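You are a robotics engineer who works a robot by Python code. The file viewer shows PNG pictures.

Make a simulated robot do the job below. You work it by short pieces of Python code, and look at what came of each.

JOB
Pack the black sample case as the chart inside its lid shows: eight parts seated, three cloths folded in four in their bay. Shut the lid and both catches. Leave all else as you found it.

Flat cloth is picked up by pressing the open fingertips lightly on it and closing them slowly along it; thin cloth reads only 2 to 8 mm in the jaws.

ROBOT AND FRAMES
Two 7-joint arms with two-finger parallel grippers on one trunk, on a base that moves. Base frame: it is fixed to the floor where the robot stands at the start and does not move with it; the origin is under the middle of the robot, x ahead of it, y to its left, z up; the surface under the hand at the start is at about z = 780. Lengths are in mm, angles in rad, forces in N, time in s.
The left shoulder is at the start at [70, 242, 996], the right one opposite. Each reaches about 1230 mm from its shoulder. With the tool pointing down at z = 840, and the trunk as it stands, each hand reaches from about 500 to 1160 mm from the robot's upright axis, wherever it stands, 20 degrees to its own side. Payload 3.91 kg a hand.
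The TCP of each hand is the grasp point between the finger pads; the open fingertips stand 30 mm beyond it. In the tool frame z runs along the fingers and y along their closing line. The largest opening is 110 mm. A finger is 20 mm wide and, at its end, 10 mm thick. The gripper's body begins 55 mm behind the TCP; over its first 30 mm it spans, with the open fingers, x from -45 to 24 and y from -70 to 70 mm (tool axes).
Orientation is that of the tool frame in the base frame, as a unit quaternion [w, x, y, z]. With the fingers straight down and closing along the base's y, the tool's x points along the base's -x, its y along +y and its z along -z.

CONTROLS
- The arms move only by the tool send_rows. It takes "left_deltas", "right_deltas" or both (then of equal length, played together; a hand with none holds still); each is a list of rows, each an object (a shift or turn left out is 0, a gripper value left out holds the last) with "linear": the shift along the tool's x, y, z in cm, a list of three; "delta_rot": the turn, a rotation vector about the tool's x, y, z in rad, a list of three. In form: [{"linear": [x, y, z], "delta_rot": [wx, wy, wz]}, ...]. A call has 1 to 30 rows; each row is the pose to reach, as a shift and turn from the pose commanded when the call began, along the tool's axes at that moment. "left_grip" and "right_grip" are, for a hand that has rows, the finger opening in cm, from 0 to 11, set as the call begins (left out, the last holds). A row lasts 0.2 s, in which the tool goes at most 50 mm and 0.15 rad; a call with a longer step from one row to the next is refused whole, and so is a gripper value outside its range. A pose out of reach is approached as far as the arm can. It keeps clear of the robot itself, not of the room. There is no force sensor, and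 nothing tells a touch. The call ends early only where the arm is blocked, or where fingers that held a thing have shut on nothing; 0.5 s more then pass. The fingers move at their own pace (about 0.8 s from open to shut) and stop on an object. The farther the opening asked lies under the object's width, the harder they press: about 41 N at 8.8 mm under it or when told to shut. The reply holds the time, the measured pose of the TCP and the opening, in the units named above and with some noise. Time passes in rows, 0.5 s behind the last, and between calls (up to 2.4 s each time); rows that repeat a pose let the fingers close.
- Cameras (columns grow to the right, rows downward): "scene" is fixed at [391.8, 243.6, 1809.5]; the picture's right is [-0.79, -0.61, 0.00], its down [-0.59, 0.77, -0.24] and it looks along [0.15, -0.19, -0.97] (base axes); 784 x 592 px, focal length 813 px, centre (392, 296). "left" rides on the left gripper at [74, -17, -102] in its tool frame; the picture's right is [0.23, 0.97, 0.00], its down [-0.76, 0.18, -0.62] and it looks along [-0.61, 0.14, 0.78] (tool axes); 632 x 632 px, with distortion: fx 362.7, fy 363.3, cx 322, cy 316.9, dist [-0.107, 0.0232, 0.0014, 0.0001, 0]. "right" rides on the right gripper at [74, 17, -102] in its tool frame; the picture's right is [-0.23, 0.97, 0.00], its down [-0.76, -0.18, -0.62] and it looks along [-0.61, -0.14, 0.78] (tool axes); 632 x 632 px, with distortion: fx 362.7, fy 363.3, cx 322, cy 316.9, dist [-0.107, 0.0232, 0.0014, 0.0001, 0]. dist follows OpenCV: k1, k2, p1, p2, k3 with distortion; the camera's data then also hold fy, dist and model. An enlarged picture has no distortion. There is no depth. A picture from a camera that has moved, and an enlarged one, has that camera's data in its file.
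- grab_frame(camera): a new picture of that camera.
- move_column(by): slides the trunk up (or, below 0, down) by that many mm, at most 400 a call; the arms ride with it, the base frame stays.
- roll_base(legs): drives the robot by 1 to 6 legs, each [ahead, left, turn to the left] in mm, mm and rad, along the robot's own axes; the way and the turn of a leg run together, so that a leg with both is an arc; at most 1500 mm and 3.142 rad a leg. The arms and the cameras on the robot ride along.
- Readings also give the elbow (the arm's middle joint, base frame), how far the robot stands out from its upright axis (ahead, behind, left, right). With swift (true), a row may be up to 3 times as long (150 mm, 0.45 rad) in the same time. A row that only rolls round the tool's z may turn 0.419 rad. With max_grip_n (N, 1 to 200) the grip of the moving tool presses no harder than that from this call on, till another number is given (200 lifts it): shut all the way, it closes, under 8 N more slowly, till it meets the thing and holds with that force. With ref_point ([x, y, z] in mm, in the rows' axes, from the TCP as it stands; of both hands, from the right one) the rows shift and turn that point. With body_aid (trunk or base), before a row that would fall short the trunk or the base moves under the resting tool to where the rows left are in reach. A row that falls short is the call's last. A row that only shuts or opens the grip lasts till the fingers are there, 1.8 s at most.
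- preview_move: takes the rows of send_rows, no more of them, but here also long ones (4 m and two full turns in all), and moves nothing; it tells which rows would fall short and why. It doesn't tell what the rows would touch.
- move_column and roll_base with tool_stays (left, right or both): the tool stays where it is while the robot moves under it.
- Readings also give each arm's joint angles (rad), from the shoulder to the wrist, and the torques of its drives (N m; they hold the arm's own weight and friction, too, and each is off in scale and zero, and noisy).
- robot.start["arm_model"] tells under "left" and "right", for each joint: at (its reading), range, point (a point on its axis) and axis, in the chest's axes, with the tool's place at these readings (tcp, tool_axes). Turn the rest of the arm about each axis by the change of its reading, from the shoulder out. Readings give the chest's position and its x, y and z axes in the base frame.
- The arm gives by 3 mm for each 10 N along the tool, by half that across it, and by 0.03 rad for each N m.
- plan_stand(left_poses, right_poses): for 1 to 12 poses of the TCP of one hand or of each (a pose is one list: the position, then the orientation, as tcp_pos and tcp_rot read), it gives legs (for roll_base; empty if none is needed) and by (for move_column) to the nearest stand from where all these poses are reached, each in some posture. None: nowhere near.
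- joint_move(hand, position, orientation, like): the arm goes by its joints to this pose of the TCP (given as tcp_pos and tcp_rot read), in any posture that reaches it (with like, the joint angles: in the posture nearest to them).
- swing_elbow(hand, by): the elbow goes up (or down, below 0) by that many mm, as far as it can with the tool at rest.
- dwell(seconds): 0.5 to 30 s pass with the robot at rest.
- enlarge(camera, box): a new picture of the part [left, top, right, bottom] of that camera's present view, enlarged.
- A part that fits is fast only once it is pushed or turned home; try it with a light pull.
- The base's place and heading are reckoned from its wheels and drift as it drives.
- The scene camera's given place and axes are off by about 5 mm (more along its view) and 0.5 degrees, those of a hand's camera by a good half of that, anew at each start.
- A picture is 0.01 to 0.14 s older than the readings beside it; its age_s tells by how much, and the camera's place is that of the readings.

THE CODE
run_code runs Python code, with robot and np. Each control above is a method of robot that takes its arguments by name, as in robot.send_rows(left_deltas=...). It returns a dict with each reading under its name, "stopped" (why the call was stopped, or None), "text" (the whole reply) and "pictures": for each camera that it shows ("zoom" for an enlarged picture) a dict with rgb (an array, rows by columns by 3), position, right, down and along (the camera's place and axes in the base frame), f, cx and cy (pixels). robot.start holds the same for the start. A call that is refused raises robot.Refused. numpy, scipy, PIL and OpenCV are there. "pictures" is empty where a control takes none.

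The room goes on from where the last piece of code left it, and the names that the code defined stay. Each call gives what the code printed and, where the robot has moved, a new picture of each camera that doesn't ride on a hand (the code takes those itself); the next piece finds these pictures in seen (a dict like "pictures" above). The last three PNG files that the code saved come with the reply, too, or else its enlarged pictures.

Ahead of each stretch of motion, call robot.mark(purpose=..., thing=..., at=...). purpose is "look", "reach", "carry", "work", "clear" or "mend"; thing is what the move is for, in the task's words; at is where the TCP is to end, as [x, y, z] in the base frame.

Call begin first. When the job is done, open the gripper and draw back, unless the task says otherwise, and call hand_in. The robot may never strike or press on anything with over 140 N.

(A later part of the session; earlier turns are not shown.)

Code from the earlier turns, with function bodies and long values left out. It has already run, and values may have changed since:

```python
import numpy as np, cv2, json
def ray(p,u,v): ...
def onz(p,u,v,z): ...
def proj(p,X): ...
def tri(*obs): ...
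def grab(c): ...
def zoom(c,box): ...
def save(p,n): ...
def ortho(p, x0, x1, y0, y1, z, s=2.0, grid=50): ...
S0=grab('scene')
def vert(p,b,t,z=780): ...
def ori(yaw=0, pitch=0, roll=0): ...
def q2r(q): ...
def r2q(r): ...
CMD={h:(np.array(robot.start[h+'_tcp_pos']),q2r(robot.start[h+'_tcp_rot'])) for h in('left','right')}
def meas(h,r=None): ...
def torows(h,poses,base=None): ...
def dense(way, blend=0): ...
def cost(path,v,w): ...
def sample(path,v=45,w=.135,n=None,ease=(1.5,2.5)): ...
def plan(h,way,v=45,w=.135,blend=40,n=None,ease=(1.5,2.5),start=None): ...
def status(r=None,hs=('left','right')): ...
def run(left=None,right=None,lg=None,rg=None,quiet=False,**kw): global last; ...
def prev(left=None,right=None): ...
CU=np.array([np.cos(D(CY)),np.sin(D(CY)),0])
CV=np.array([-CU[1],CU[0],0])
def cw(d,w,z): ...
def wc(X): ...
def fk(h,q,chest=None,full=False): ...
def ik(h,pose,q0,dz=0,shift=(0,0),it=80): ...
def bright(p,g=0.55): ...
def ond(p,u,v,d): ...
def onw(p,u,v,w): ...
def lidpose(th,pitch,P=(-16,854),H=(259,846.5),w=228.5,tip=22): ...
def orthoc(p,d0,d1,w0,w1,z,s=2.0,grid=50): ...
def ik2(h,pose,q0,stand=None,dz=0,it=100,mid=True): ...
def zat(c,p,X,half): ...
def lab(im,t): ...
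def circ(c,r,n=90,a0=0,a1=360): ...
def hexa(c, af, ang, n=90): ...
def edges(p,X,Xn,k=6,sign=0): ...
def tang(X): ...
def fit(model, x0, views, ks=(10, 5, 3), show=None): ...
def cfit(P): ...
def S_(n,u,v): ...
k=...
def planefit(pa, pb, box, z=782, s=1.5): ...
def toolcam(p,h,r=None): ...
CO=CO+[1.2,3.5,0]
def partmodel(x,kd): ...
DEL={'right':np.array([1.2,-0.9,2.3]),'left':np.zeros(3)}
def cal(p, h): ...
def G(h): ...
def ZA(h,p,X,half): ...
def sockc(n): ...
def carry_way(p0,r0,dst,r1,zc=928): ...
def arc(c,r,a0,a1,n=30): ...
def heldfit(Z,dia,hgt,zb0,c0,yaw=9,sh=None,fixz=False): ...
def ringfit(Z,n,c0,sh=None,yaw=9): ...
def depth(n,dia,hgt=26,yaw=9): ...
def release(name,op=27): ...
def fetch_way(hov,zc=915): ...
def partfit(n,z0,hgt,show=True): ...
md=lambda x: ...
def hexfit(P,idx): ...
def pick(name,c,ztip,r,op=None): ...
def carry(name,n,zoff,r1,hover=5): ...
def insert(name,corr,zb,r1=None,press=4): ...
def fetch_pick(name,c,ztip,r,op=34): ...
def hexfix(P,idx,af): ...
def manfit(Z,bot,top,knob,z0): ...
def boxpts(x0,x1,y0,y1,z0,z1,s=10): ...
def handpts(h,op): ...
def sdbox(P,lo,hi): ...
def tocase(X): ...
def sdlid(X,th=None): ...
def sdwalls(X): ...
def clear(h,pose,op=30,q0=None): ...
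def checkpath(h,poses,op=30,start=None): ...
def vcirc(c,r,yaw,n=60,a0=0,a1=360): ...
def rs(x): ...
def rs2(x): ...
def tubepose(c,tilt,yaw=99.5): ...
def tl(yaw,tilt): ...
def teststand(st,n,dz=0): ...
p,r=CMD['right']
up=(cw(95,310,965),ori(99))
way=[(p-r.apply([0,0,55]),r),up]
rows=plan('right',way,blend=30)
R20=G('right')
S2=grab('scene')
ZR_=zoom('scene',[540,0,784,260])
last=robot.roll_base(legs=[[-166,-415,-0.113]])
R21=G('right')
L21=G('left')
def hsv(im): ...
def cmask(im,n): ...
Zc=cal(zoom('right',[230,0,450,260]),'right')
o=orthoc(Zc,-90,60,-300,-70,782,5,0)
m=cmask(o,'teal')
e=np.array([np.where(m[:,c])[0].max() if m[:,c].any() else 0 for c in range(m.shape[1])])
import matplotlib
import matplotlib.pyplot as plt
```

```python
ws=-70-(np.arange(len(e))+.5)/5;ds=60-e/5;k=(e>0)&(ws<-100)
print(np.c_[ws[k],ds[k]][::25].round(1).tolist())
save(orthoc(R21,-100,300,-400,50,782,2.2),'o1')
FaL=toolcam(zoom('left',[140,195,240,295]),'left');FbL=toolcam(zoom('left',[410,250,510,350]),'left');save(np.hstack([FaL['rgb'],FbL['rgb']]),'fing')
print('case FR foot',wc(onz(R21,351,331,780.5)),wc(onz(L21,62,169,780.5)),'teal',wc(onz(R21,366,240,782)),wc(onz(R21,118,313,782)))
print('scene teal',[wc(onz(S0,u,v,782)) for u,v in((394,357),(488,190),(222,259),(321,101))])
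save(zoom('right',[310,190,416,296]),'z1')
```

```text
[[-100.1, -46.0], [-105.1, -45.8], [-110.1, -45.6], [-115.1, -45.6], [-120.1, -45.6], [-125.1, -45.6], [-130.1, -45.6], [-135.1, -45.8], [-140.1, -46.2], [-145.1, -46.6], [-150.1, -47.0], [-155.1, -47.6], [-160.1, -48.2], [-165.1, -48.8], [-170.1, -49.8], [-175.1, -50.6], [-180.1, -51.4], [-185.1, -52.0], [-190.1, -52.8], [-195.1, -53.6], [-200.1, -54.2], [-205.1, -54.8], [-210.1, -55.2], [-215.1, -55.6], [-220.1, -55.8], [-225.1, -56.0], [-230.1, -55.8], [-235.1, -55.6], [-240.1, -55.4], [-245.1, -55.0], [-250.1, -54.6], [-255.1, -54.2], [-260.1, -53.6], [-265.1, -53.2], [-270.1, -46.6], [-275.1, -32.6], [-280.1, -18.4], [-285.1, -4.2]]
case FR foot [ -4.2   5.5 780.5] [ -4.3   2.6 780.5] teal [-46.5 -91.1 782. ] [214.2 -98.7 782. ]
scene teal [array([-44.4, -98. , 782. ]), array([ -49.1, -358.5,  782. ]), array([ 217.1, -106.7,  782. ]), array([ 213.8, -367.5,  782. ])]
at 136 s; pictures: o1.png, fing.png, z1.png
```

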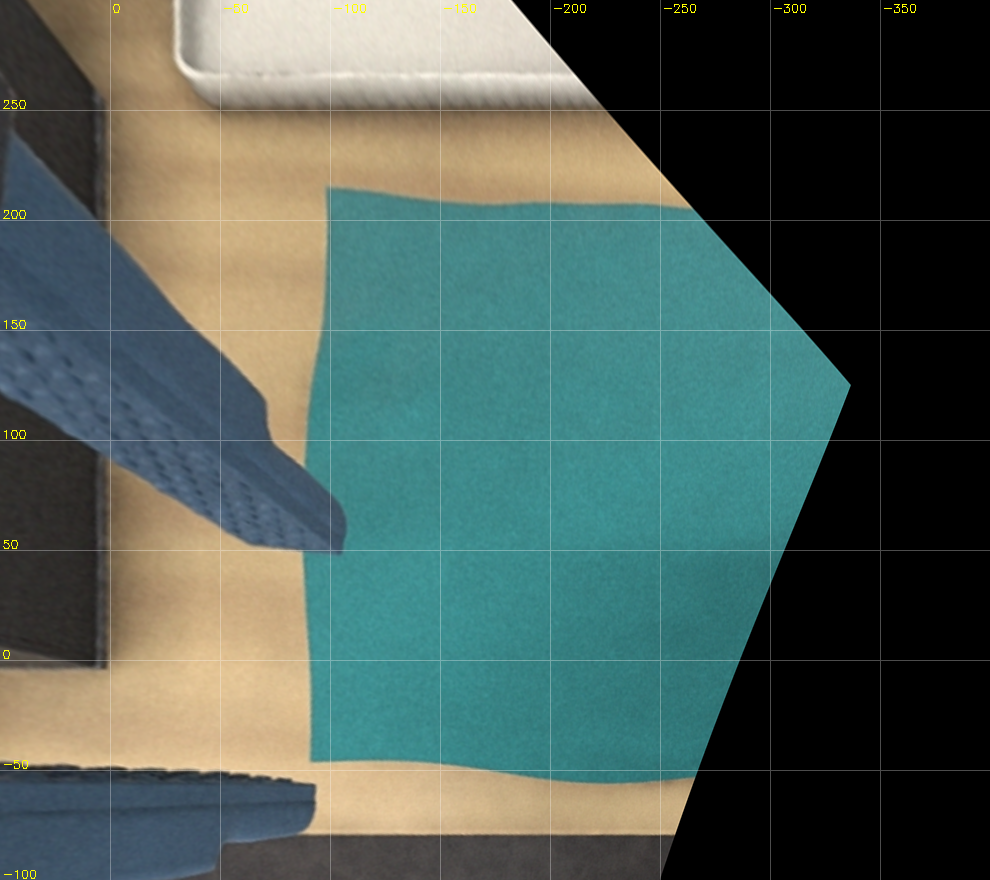

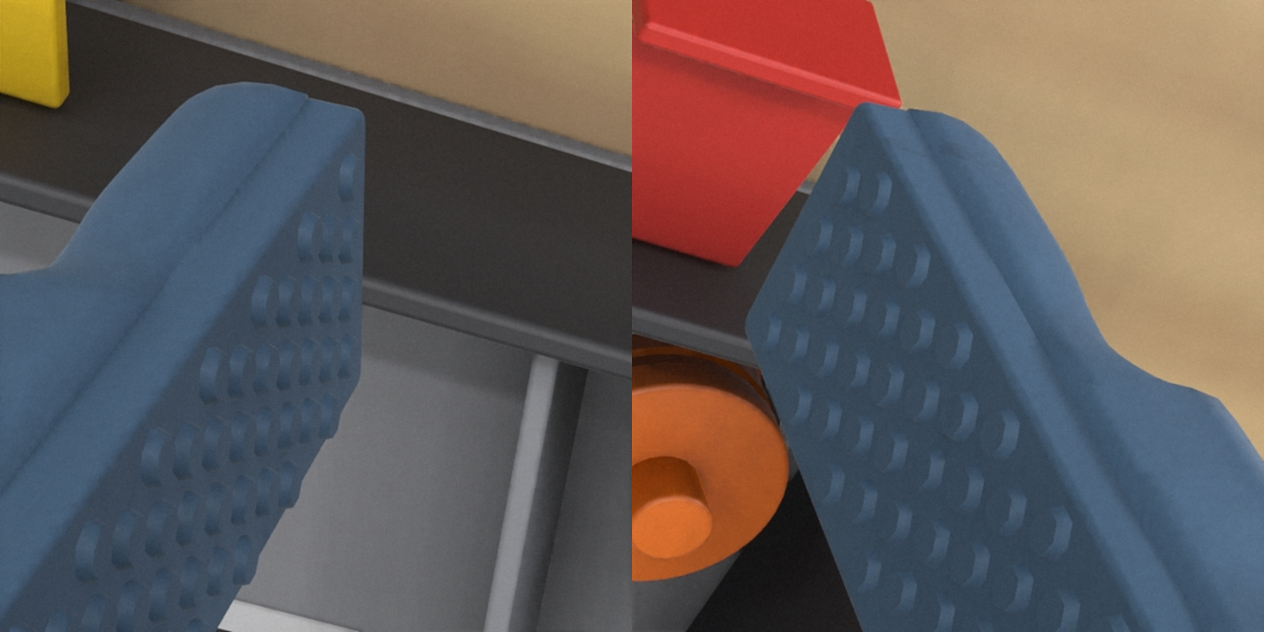

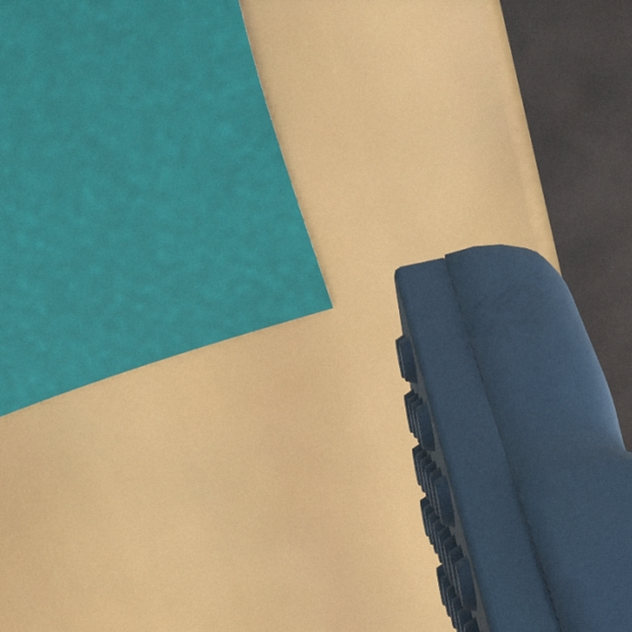

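```python
CO0=np.array([525.,201,0]);CO=CO-3.5*CU+4.5*CV
def SC():
    p=grab('scene');p['position']=p['position']+CO-CO0;return p
for z in(26,28,30,32): print(z,[onz(F,u,v,z)[:2].round(1) for F,u,v in((FaL,365,107),(FaL,360,383),(FbL,229,100),(FbL,112,320))])
zz=min(np.arange(24,36,.1),key=lambda z:abs(np.linalg.norm(onz(FaL,365,107,z)-onz(FbL,229,100,z))-102))
m=(onz(FaL,365,107,zz)+onz(FbL,229,100,zz))/2;DEL['left']=np.array([10-m[0],-m[1],29.5-zz]);print(DEL)
RL,RR=ori(-80.5),ori(99.5)
hovL=(cw(-12,-115,870),RL);hovR=(cw(-16.5,-336,870),RR)
like=[1.75,.8,-1.75,2.3,1.65,-1.45,0]
q,e,pts=ik2('left',(hovL[0]+[0,0,60],RL),like);print(q.round(2),e,pts[3].round(0))
q0=np.array(last['left_joint angles'])
for t in np.linspace(0,1,9):
    P,T,pts,ax=fk('left',q0+(q-q0)*t,full=True);print(wc(P),T[:,2].round(2),'elbow',wc(pts[3]))
```

```text
26 [array([ 13.3, -50.5]), array([ -6.5, -50.5]), array([12.7, 50.5]), array([-6.2, 50.3])]
28 [array([ 12.3, -51. ]), array([ -7.7, -51. ]), array([11.8, 51.5]), array([-7.5, 51.3])]
30 [array([ 11.4, -51.5]), array([ -8.9, -51.6]), array([10.8, 52.6]), array([-8.7, 52.3])]
32 [array([ 10.5, -52. ]), array([-10.2, -52.1]), array([ 9.9, 53.6]), array([-9.9, 53.4])]
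{'right': array([ 1.2, -0.9,  2.3]), 'left': array([-2.39212996, -0.18299438,  2.2       ])}
[ 1.91  0.93 -1.65  2.29  1.85 -1.58 -0.22] 0.0007622186783892088 [ 309.  542. 1104.]
[-107.1  233.7 1037.4] [ 0.01  0.01 -1.  ] elbow [-467.3  494.9  996.8]
[-103.   232.9 1000.5] [ 0.03 -0.09 -1.  ] elbow [-475.4  494.   954.3]
[-86.3 208.8 964.8] [ 0.06 -0.2  -0.98] elbow [-457.2  488.2  909. ]
[-60.8 160.7 938.9] [ 0.06 -0.29 -0.95] elbow [-413.4  477.2  874. ]
[-34.7  94.  927.1] [ 0.05 -0.35 -0.94] elbow [-350.6  461.1  861.1]
[-16.7  19.2 926.8] [ 0.02 -0.35 -0.94] elbow [-279.9  440.5  878.1]
[-10.2 -49.9 930.6] [-0.   -0.29 -0.96] elbow [-215.   416.6  927.4]
[-11.4 -98.6 931.6] [-0.01 -0.17 -0.99] elbow [-169.6  390.9 1005.6]
[ -12.1 -114.8  929.9] [-0.  0. -1.] elbow [-154.8  364.7 1103.9]
at 136 s; pictures: none, as the robot has not moved
```

```python
robot.mark(purpose='reach',thing='teal cloth',at=hovR[0].tolist())
run(right=plan('right',[(hovR[0]+[0,15,40],RR),hovR]),rg=45)
tgt=hovL[0]+[0,0,55]
robot.mark(purpose='reach',thing='teal cloth',at=tgt.tolist())
last=robot.joint_move(hand='left',position=tgt.tolist(),orientation=r2q(RL),like=q.tolist());print(last['text'])
CMD['left']=(tgt,RL);status()
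L22=G('left');R22=G('right');save(np.hstack([L22['rgb'],R22['rgb']]),'lr')
```

```text
right [ 561.  -125.1  869.6] err [-0.2  0.7 -0.4] rerr 0.002 grip 45.8 q [ 1.72  0.67 -1.56  2.26  1.72 -1.57  0.02] elb [613.0, -627.0, 1057.0]
clock: 147.3
left_tcp_pos: [529.2, 92.8, 925.5]
left_tcp_rot: [0.002, 0.644, 0.765, -0.002]
left_grip_width: 100.0
left_joint angles: [1.861, 0.937, -1.588, 2.309, 1.836, -1.609, -0.188]
left_joint torques: [35.25, -7.1, 16.81, -5.15, -0.1, -0.26, 0.38]
left_elbow: [312.0, 545.0, 1089.0]
right_tcp_pos: [561.2, -124.9, 870.0]
right_tcp_rot: [-0.001, 0.763, -0.646, -0.001]
right_grip_width: 45.8
right_joint angles: [1.721, 0.665, -1.559, 2.267, 1.719, -1.573, 0.031]
right_joint torques: [42.77, -6.82, 15.93, -4.35, 0.74, -1.17, -0.29]
right_elbow: [613.0, -624.0, 1057.0]
trunk travel left (down, up): [-436.0, 504.0]
robot x, y, heading: [16.2, -168.1, 0.166]
stands out: [620.0, 270.0, 740.0, 620.0]
chest position: [26.3, -165.9, 989.1]
chest axes: [[0.9867, 0.1626, -0.0087], [-0.1626, 0.9867, -0.0009], [0.0084, 0.0023, 1.0]]
left [529.2  92.8 925.5] err [ 0.  -0.2  0.5] rerr 0.008 grip 100.0 q [ 1.86  0.94 -1.59  2.31  1.84 -1.61 -0.19] elb [312.0, 545.0, 1089.0]
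right [ 561.2 -124.9  870. ] err [0.  0.9 0. ] rerr 0.003 grip 45.8 q [ 1.72  0.66 -1.56  2.27  1.72 -1.57  0.03] elb [613.0, -624.0, 1057.0]
at 147 s; pictures: scene, lr.png
```

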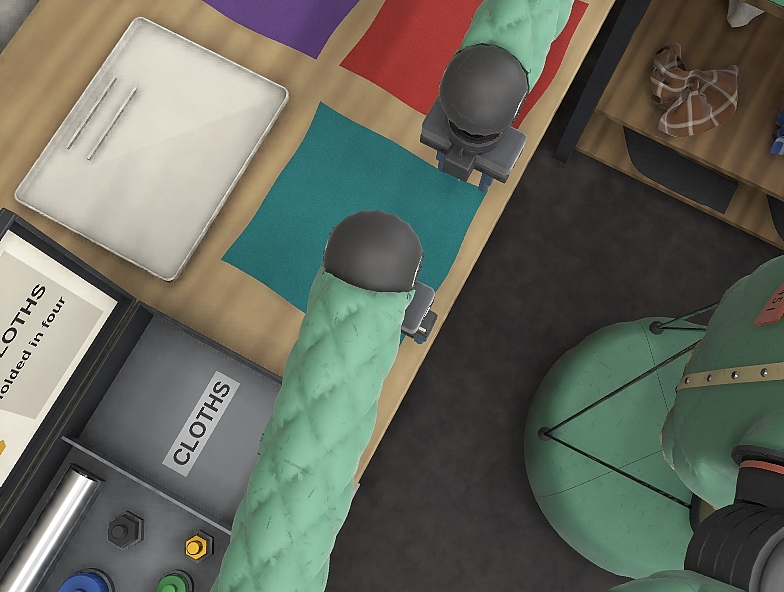

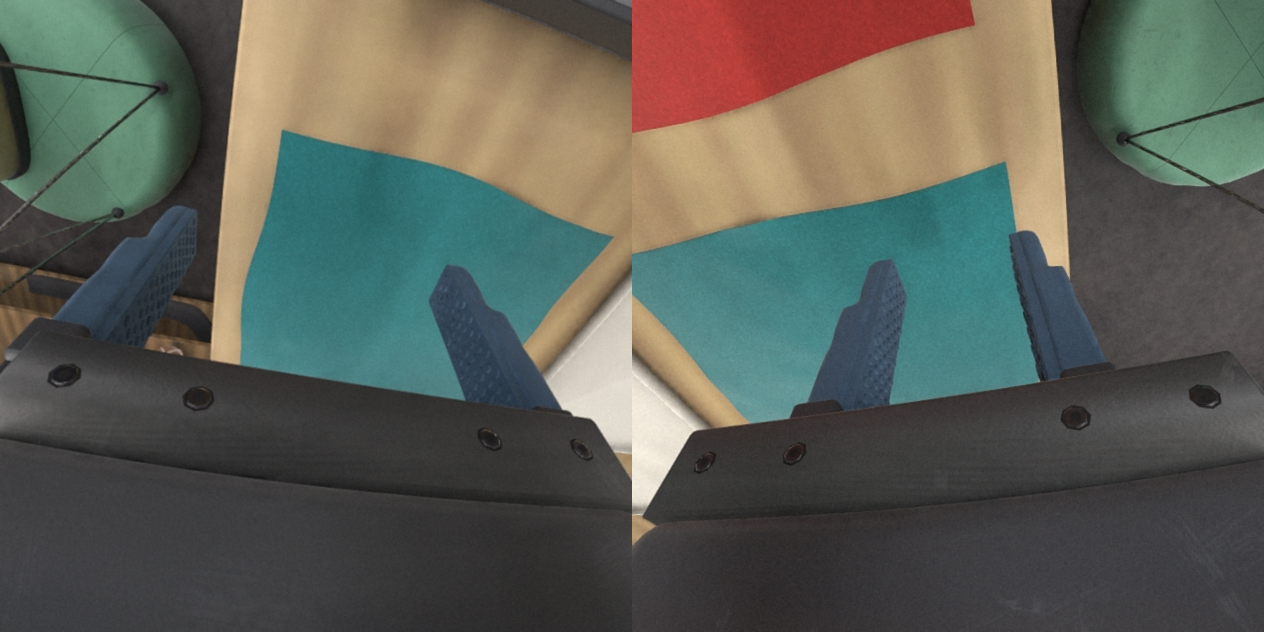

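```python
cl,cr=wc(onz(L22,283,130,781.5)),wc(onz(R22,373,162,781.5));print(cl,cr,wc(onz(L22,612,238,781.5)))
ERR=np.zeros(3)
gL=(cw(cl[0]+30,cl[1]-19,809.5),RL);gR=(cw(cr[0]+30,cr[1]+19,809.5),RR)
robot.mark(purpose='reach',thing='teal cloth',at=gL[0].tolist())
tq0=(last['left_joint torques'],last['right_joint torques'])
run(left=plan('left',[(gL[0]+[0,0,8],RL)],v=35,n=5)+[(gL[0]+[0,0,3],RL),gL],right=plan('right',[(gR[0]+[0,0,8],RR)],n=5)+[(gR[0]+[0,0,3],RR),gR],lg=45,rg=45)
print(tq0,last['left_joint torques'],last['right_joint torques'])
def both(name='lr',half=None):
    a,b=G('left'),G('right')
    if half:
        za=cal(zoom('left',[322-half,245-half,322+half,245+half]),'left');zb=cal(zoom('right',[322-half,245-half,322+half,245+half]),'right');save(np.hstack([za['rgb'],zb['rgb']]),name)
    else: save(np.hstack([a['rgb'],b['rgb']]),name)
    return a,b
_=both('lr',130)
```

```text
[-43.1 -94.4 781.5] [ -46.5 -354.   781.5] [ 217.5 -104.3  781.5]
left [527.4  93.8 811. ] err [-0.4 -0.6  1.5] rerr 0.009 grip 53.0 q [ 1.72  0.94 -1.69  2.35  1.61 -1.51 -0.17] elb [320.0, 549.0, 1035.0]
right [ 561.1 -124.   811.6] err [0.1 0.8 2.1] rerr 0.003 grip 45.8 q [ 1.66  0.66 -1.63  2.28  1.61 -1.52  0.04] elb [618.0, -622.0, 1028.0]
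([35.25, -7.1, 16.81, -5.15, -0.1, -0.26, 0.38], [42.77, -6.82, 15.93, -4.35, 0.74, -1.17, -0.29]) [33.6, -2.99, 13.44, -1.77, 0.19, -0.39, 0.41] [42.04, -5.89, 14.78, -4.17, 0.74, -1.15, -0.11]
at 150 s; pictures: scene, lr.png
```

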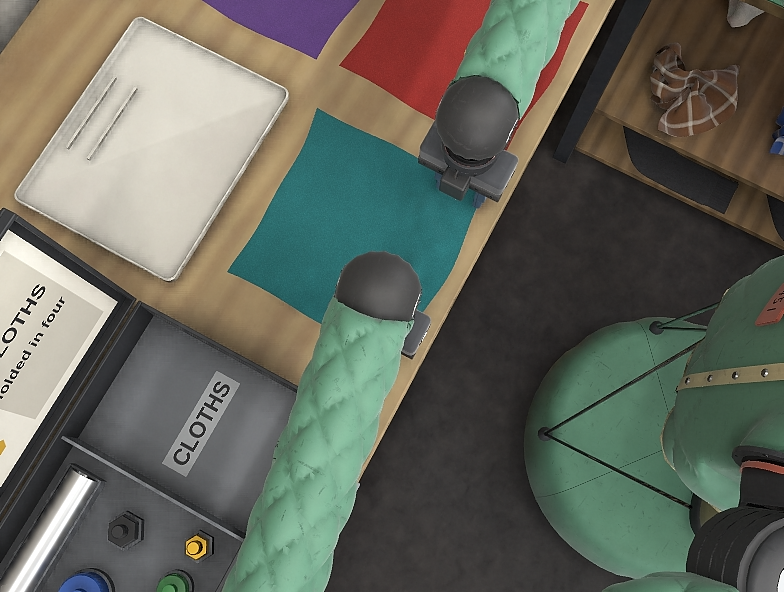

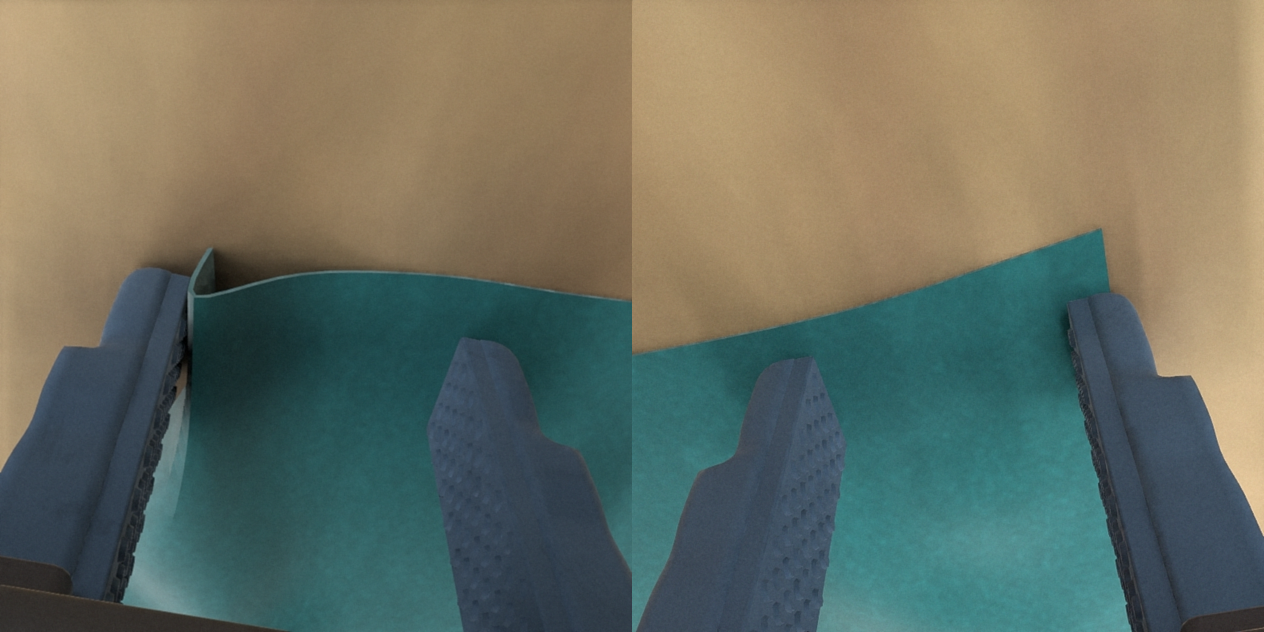

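```python
robot.mark(purpose='work',thing='teal cloth',at=gL[0].tolist())
run(left=[CMD['left']],right=[CMD['right']],lg=0,rg=0,max_grip_n=35)
print(last['clock'])
_=both('lr',130)
```

```text
left [527.7  94.2 811.3] err [-0.1 -0.2  1.8] rerr 0.004 grip 2.5 q [ 1.72  0.95 -1.7   2.35  1.62 -1.5  -0.17] elb [318.0, 550.0, 1038.0]
right [ 561.3 -123.8  811.6] err [0.3 1.  2.1] rerr 0.003 grip 2.0 q [ 1.66  0.66 -1.63  2.28  1.61 -1.52  0.04] elb [618.0, -621.0, 1028.0]
152.1
at 152 s; pictures: scene, lr.png
```

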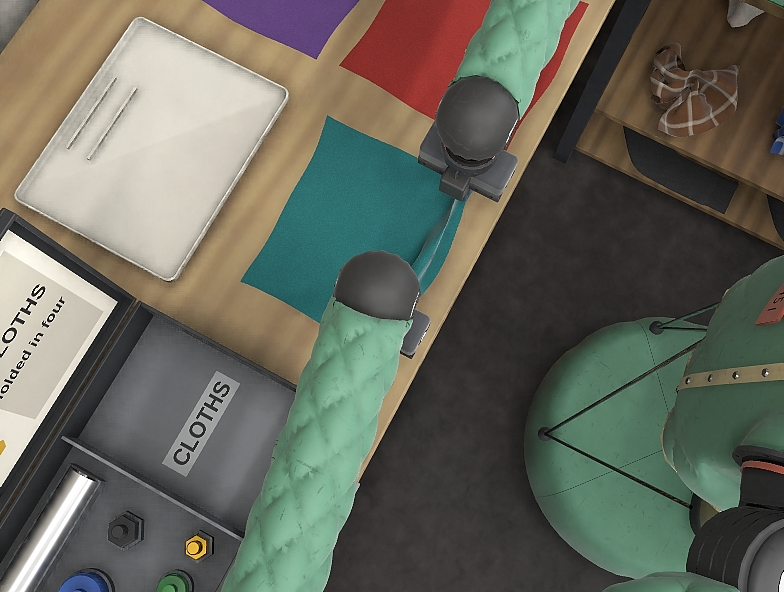

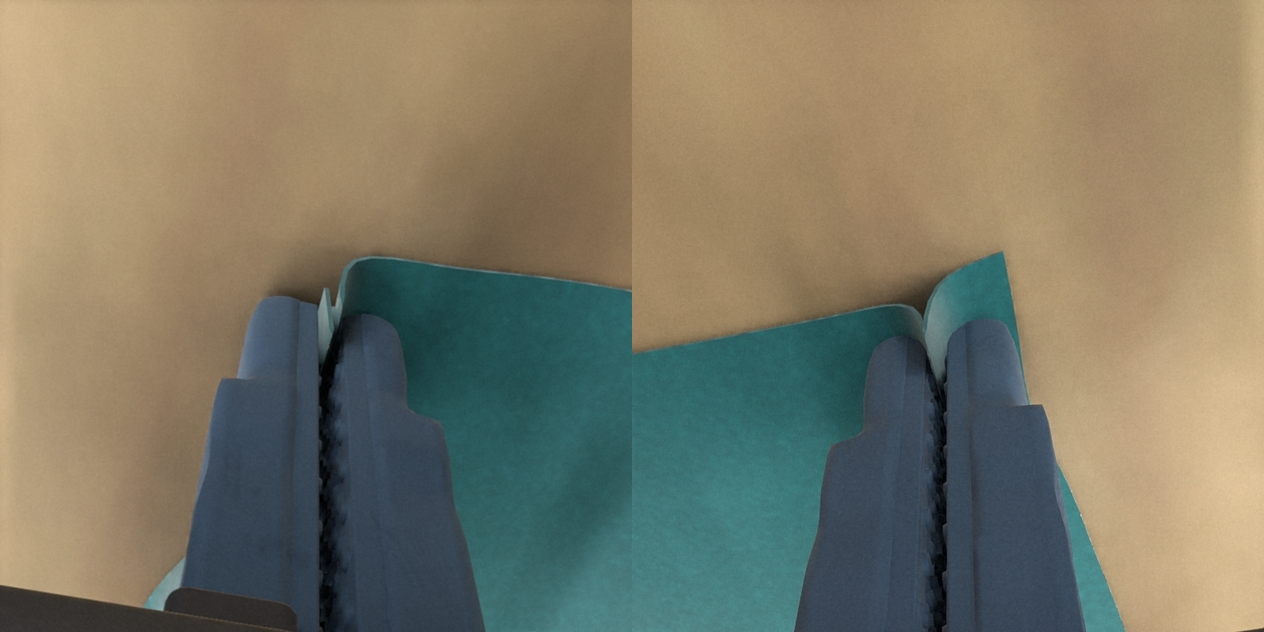

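```python
def corners(p,n,box=(-90,300,-400,-50),z=782,s=2.5,name=None):
    o=orthoc(p,*box,z,s,0);m=cmask(o,n)
    m=cv2.morphologyEx(m,cv2.MORPH_OPEN,np.ones((3,3),np.uint8))
    r,c=np.nonzero(m);d=box[1]-(r+.5)/s;w=box[3]-(c+.5)/s
    out={k:np.array([d[i],w[i]]).round(1) for k,i in(('FL',np.argmax(-d+w)),('FR',np.argmax(-d-w)),('BL',np.argmax(d+w)),('BR',np.argmax(d-w)))}
    out['area']=round(len(d)/s/s/260**2,3)
    if name: save(orthoc(p,*box,z,s),name)
    return out
S=SC();c=corners(S,'teal');print(c)
def tip(h): p,r=CMD[h];return wc(p+r.apply([0,0,30]))
def tp(d,w,z,yaw,tilt=0):
    r=tl(yaw,tilt);return (cw(d,w,z)-r.apply([0,0,30]),r)
def foldway(h,far,yaw,tilt=-33,short=0,zend=800):
    t=tip(h);body=np.hypot(*(far+[0,0]-t[:2])[:1],0);L=body-130
    f=far[0]-130;wend=far[1]+(-19 if h=='left' else 19);e=f+L-short
    W=lambda k:t[1]+(wend-t[1])*k
    print(h,'free',round(L),'fold at',round(f),'end',round(e))
    return [tp(t[0]+6,W(.05),800,yaw,0),tp(f-22,W(.35),781+L*.86,yaw,tilt*.3),tp(f+L*.45,W(.75),781+L*.72,yaw,tilt*.75),tp(e,W(1),zend,yaw,tilt)]
wl=foldway('left',c['BL'],-80.5);wr=foldway('right',c['BR'],99.5)
rl=plan('left',wl,blend=25,n=11);rr=plan('right',wr,blend=25,n=11)
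pv=prev(left=rl,right=rr)
if 'every row' in pv['text']:
    robot.mark(purpose='work',thing='teal cloth',at=rl[-1][0].tolist())
    run(left=rl,right=rr)
    a,b=both('lr')
    print(corners(SC(),'teal',name='o1'))
```

```text
{'FL': array([ -34.6, -186.2]), 'FR': array([ -25.8, -327.4]), 'BL': array([181.8, -90.2]), 'BR': array([ 196.6, -348.6]), 'area': 0.628}
left free 65 fold at 52 end 117
right free 83 fold at 67 end 150
every row is in reach
left [670.6 122.2 825.7] err [-0.6 -0.4  0.5] rerr 0.005 grip 2.5 q [ 1.68  0.75 -1.7   1.77  2.12 -1.79 -0.52] elb [406.0, 487.0, 1028.0]
right [739.8 -88.8 825. ] err [-0.4  0.5 -0.2] rerr 0.005 grip 2.0 q [ 1.59  0.5  -1.58  1.61  2.1  -1.81 -0.4 ] elb [649.0, -541.0, 995.0]
{'FL': array([ 68.6, -91.4]), 'FR': array([  79.8, -354.6]), 'BL': array([181.8, -90.2]), 'BR': array([ 193.4, -334.2]), 'area': 0.375}
at 155 s; pictures: scene, lr.png, o1.png
```

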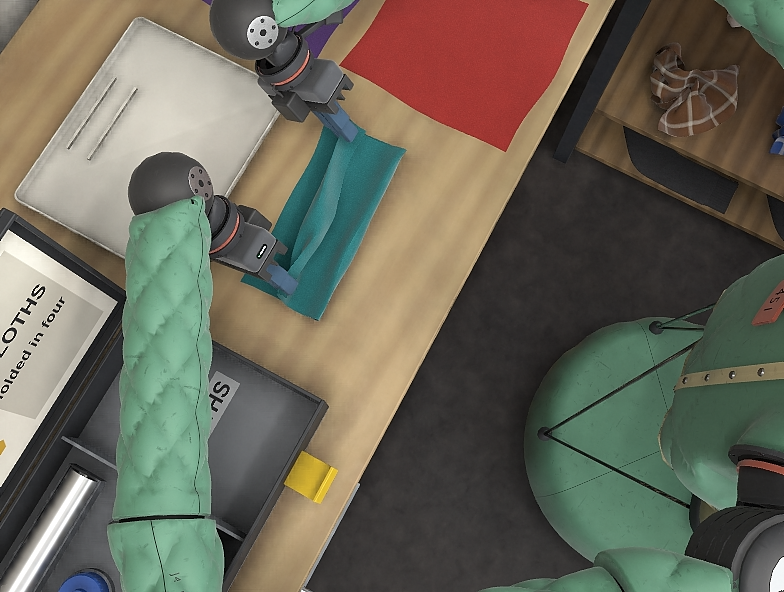

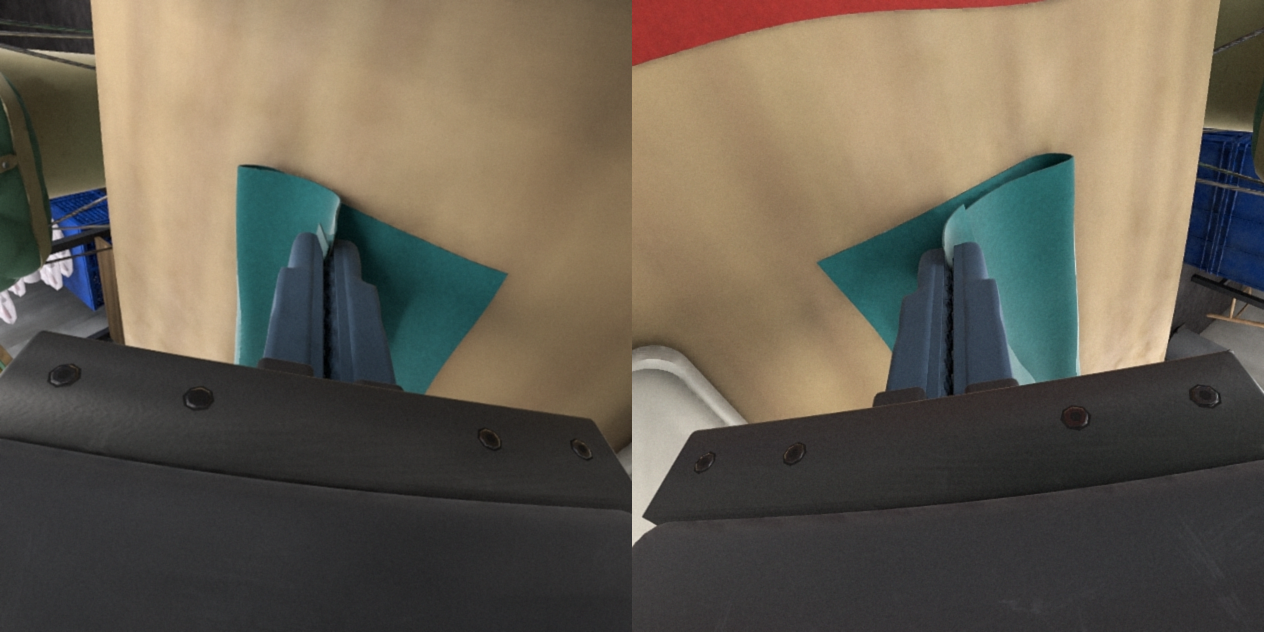

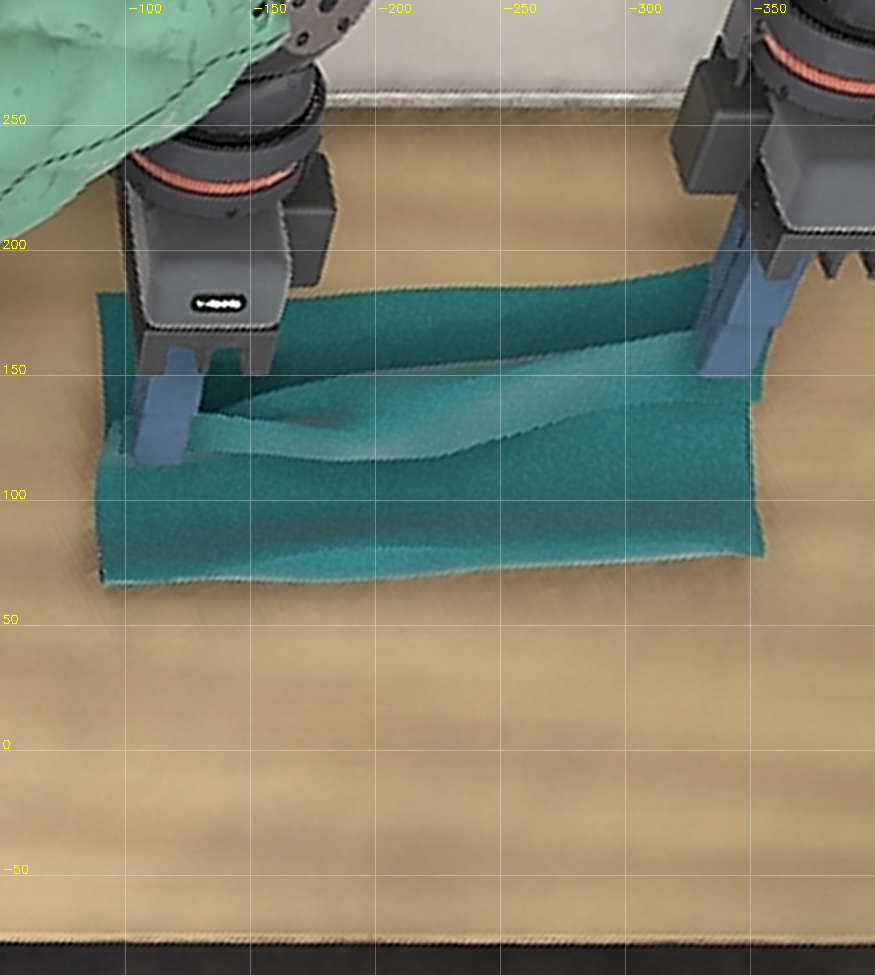

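```python
robot.mark(purpose='clear',thing='teal cloth',at=CMD['left'][0].tolist())
run(left=[CMD['left']],right=[CMD['right']],lg=30,rg=30)
a,b=both('lr0',130)
tL,tR=tip('left'),tip('right')
wl=[tp(tL[0]+45,tL[1],806,-80.5,-33),tp(tL[0]+62,tL[1]+10,870,-80.5,-15)]
wr=[tp(tR[0]+42,tR[1],806,99.5,-33),tp(tR[0]+55,tR[1]-10,870,99.5,-15)]
robot.mark(purpose='clear',thing='teal cloth',at=wl[-1][0].tolist())
run(left=plan('left',wl,blend=20,n=6),right=plan('right',wr,blend=20,n=6))
a,b=both('lr')
print(corners(SC(),'teal',name='o1'))
```

```text
left [670.8 122.7 826. ] err [-0.4  0.1  0.8] rerr 0.002 grip 30.5 q [ 1.68  0.75 -1.7   1.77  2.12 -1.79 -0.52] elb [406.0, 487.0, 1028.0]
right [740.1 -88.5 825.5] err [-0.1  0.8  0.3] rerr 0.003 grip 30.0 q [ 1.59  0.5  -1.58  1.61  2.1  -1.81 -0.4 ] elb [649.0, -540.0, 995.0]
left [721.7 141.  899.3] err [-0.6 -0.3  0.3] rerr 0.003 grip 30.5 q [ 1.77  0.76 -1.64  1.76  1.93 -1.74 -0.55] elb [396.0, 491.0, 1070.0]
right [787.5 -91.7 898.7] err [-0.1 -0.2 -0.3] rerr 0.002 grip 30.0 q [ 1.69  0.52 -1.55  1.62  1.91 -1.76 -0.44] elb [642.0, -551.0, 1050.0]
{'FL': array([ 57.8, -91. ]), 'FR': array([  84.2, -355. ]), 'BL': array([181.8, -90.2]), 'BR': array([ 196.6, -348.6]), 'area': 0.433}
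at 158 s; pictures: scene, lr0.png, lr.png, o1.png
```

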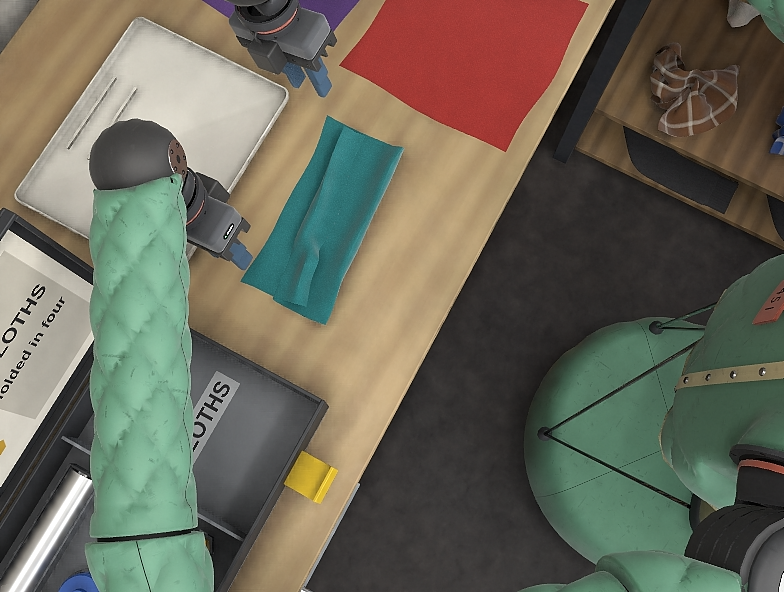

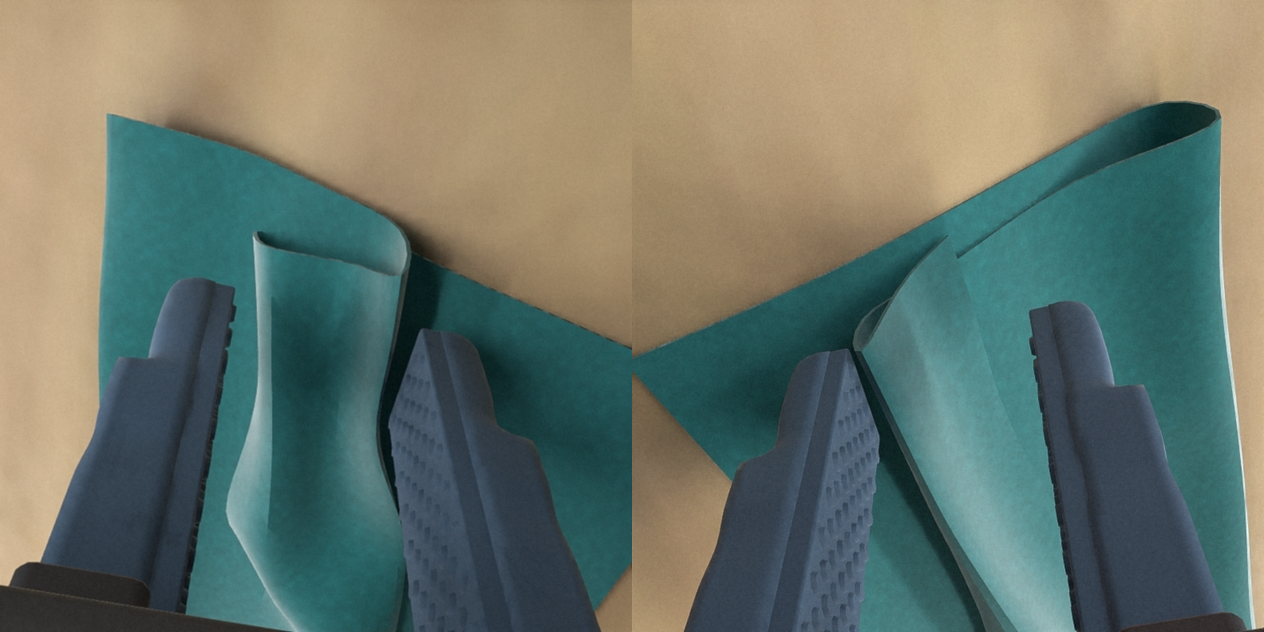

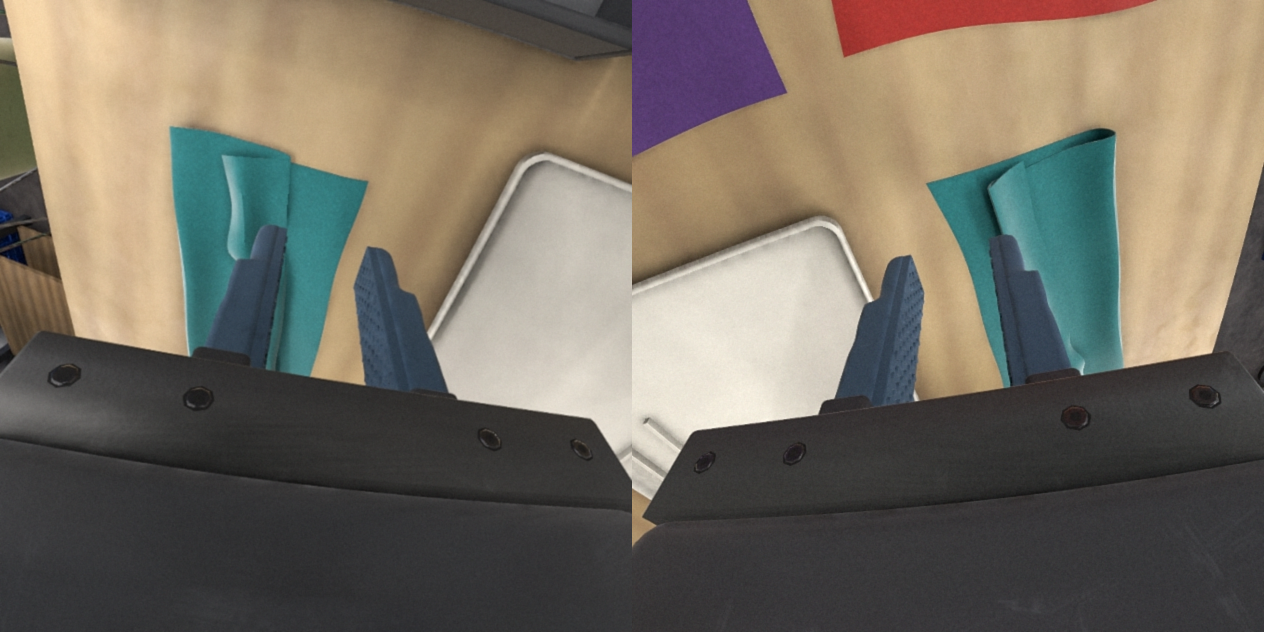

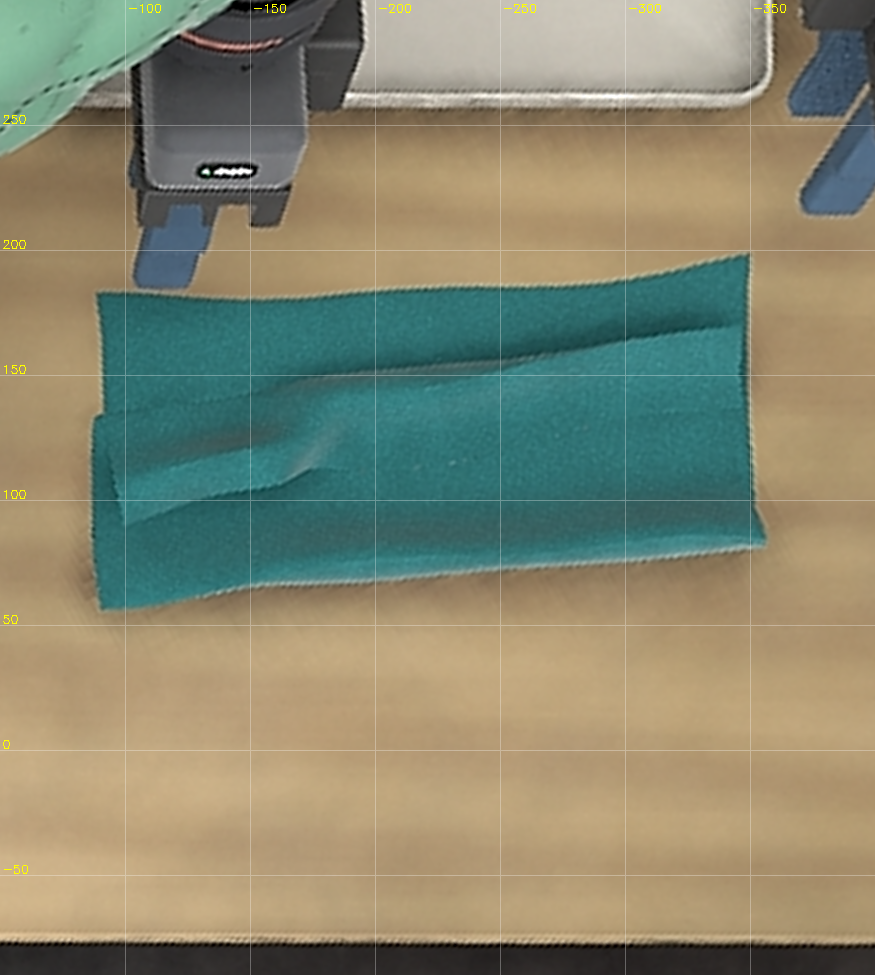

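```python
za=cal(zoom('left',[155,105,335,285]),'left');zb=cal(zoom('right',[320,105,500,285]),'right');save(np.hstack([bright(za,.75),bright(zb,.75)]),'lr')
def SZ(box):
    p=zoom('scene',box);p['position']=p['position']+CO-CO0;return p
zs=SZ([190,100,490,330]);o=orthoc(zs,30,220,-380,-70,785,3.5,25);save(bright({'rgb':o},.7),'o1')
```

```text
at 158 s; pictures: lr.png, o1.png
```

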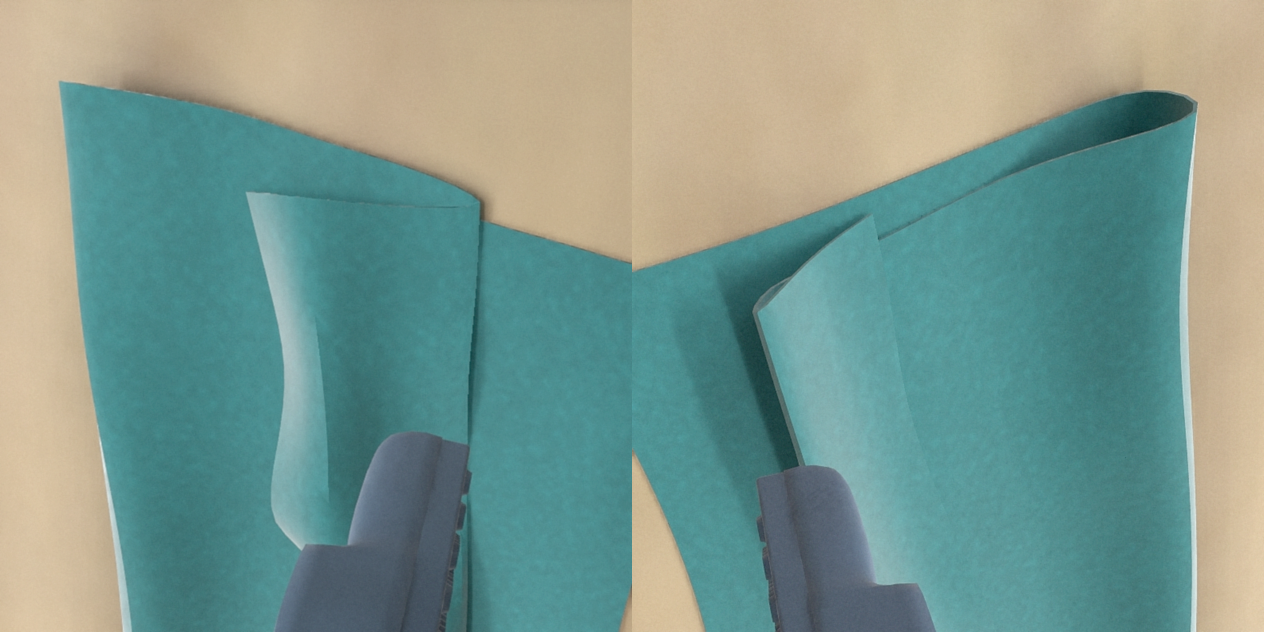

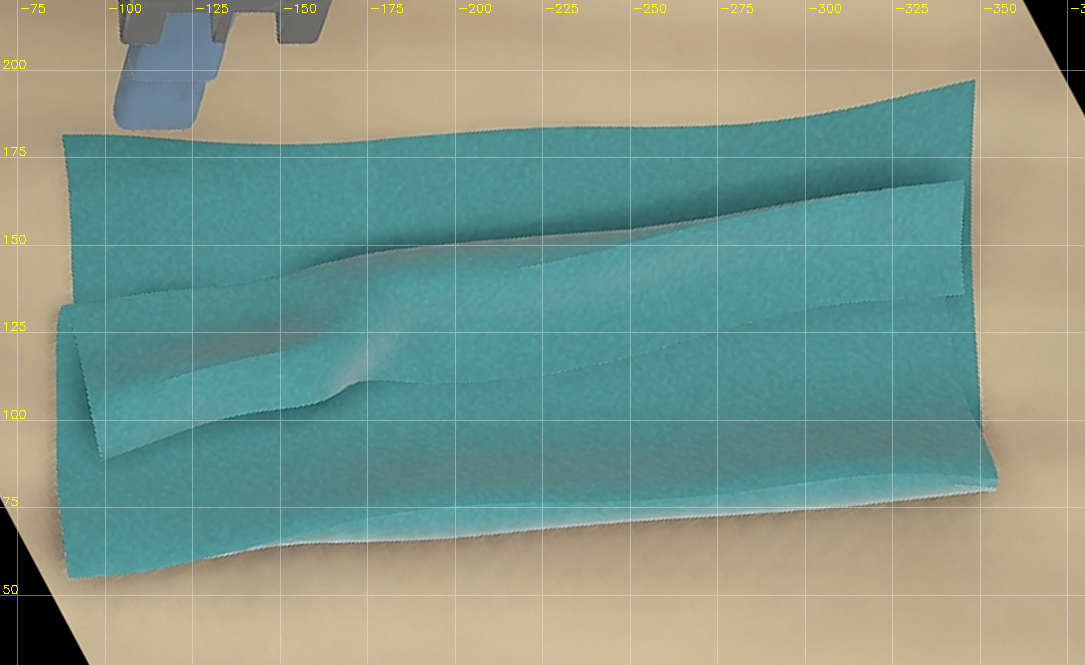

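```python
def edge_d(p,n,w,box,side,z=781.5):
    # d of the cloth's edge (side +1: far, -1: near) at w
    o=orthoc(p,box[0],box[1],w-3,w+3,z,4,0);m=cmask(o,n)[:,12];r=np.nonzero(m)[0]
    return box[1]-((r.min()+0) if side>0 else (r.max()+1))/4
a,b=G('left'),G('right')
cl,cr=wc(onz(a,367,181,781.5)),wc(onz(b,295,184,781.5));print(cl,cr)
wL,wR=cl[1]-14,cr[1]+14
dL,dR=edge_d(a,'teal',wL,(150,220),1),edge_d(b,'teal',wR,(150,220),1);print(dL,dR)
gL=tp(dL-6,wL,779.6,-80.5);gR=tp(dR-6,wR,779.8,99.5)
def land(g,h): return plan(h,[(g[0]+[0,0,35],g[1]),(g[0]+[0,0,7],g[1])],blend=15,n=4)+[(g[0]+[0,0,2.5],g[1]),g]
robot.mark(purpose='mend',thing='teal cloth',at=gL[0].tolist())
run(left=land(gL,'left'),right=land(gR,'right'),lg=20,rg=20,max_grip_n=200)
_=both('lr0',100)
run(left=[gL],right=[gR],lg=0,rg=0,max_grip_n=35)
_=both('lr',100)
```

```text
[179.4 -89.1 781.5] [ 196.9 -348.2  781.5]
179.5 193.75
left [709.5 135.1 811.3] err [-0.6 -0.2  1.7] rerr 0.005 grip 19.5 q [ 1.71  0.82 -1.71  1.93  1.64 -1.51 -0.47] elb [375.0, 512.0, 1039.0]
right [761.4 -90.4 811.7] err [-0.9 -0.1  1.9] rerr 0.003 grip 19.8 q [ 1.65  0.58 -1.63  1.83  1.62 -1.54 -0.33] elb [635.0, -580.0, 1022.0]
left [709.5 134.9 811.3] err [-0.6 -0.4  1.7] rerr 0.003 grip 0.0 q [ 1.71  0.82 -1.7   1.93  1.64 -1.5  -0.47] elb [375.0, 512.0, 1038.0]
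right [761.6 -90.3 811.8] err [-0.7 -0.   2. ] rerr 0.006 grip 0.0 q [ 1.65  0.58 -1.62  1.82  1.62 -1.54 -0.33] elb [636.0, -579.0, 1022.0]
at 165 s; pictures: scene, lr0.png, lr.png
```

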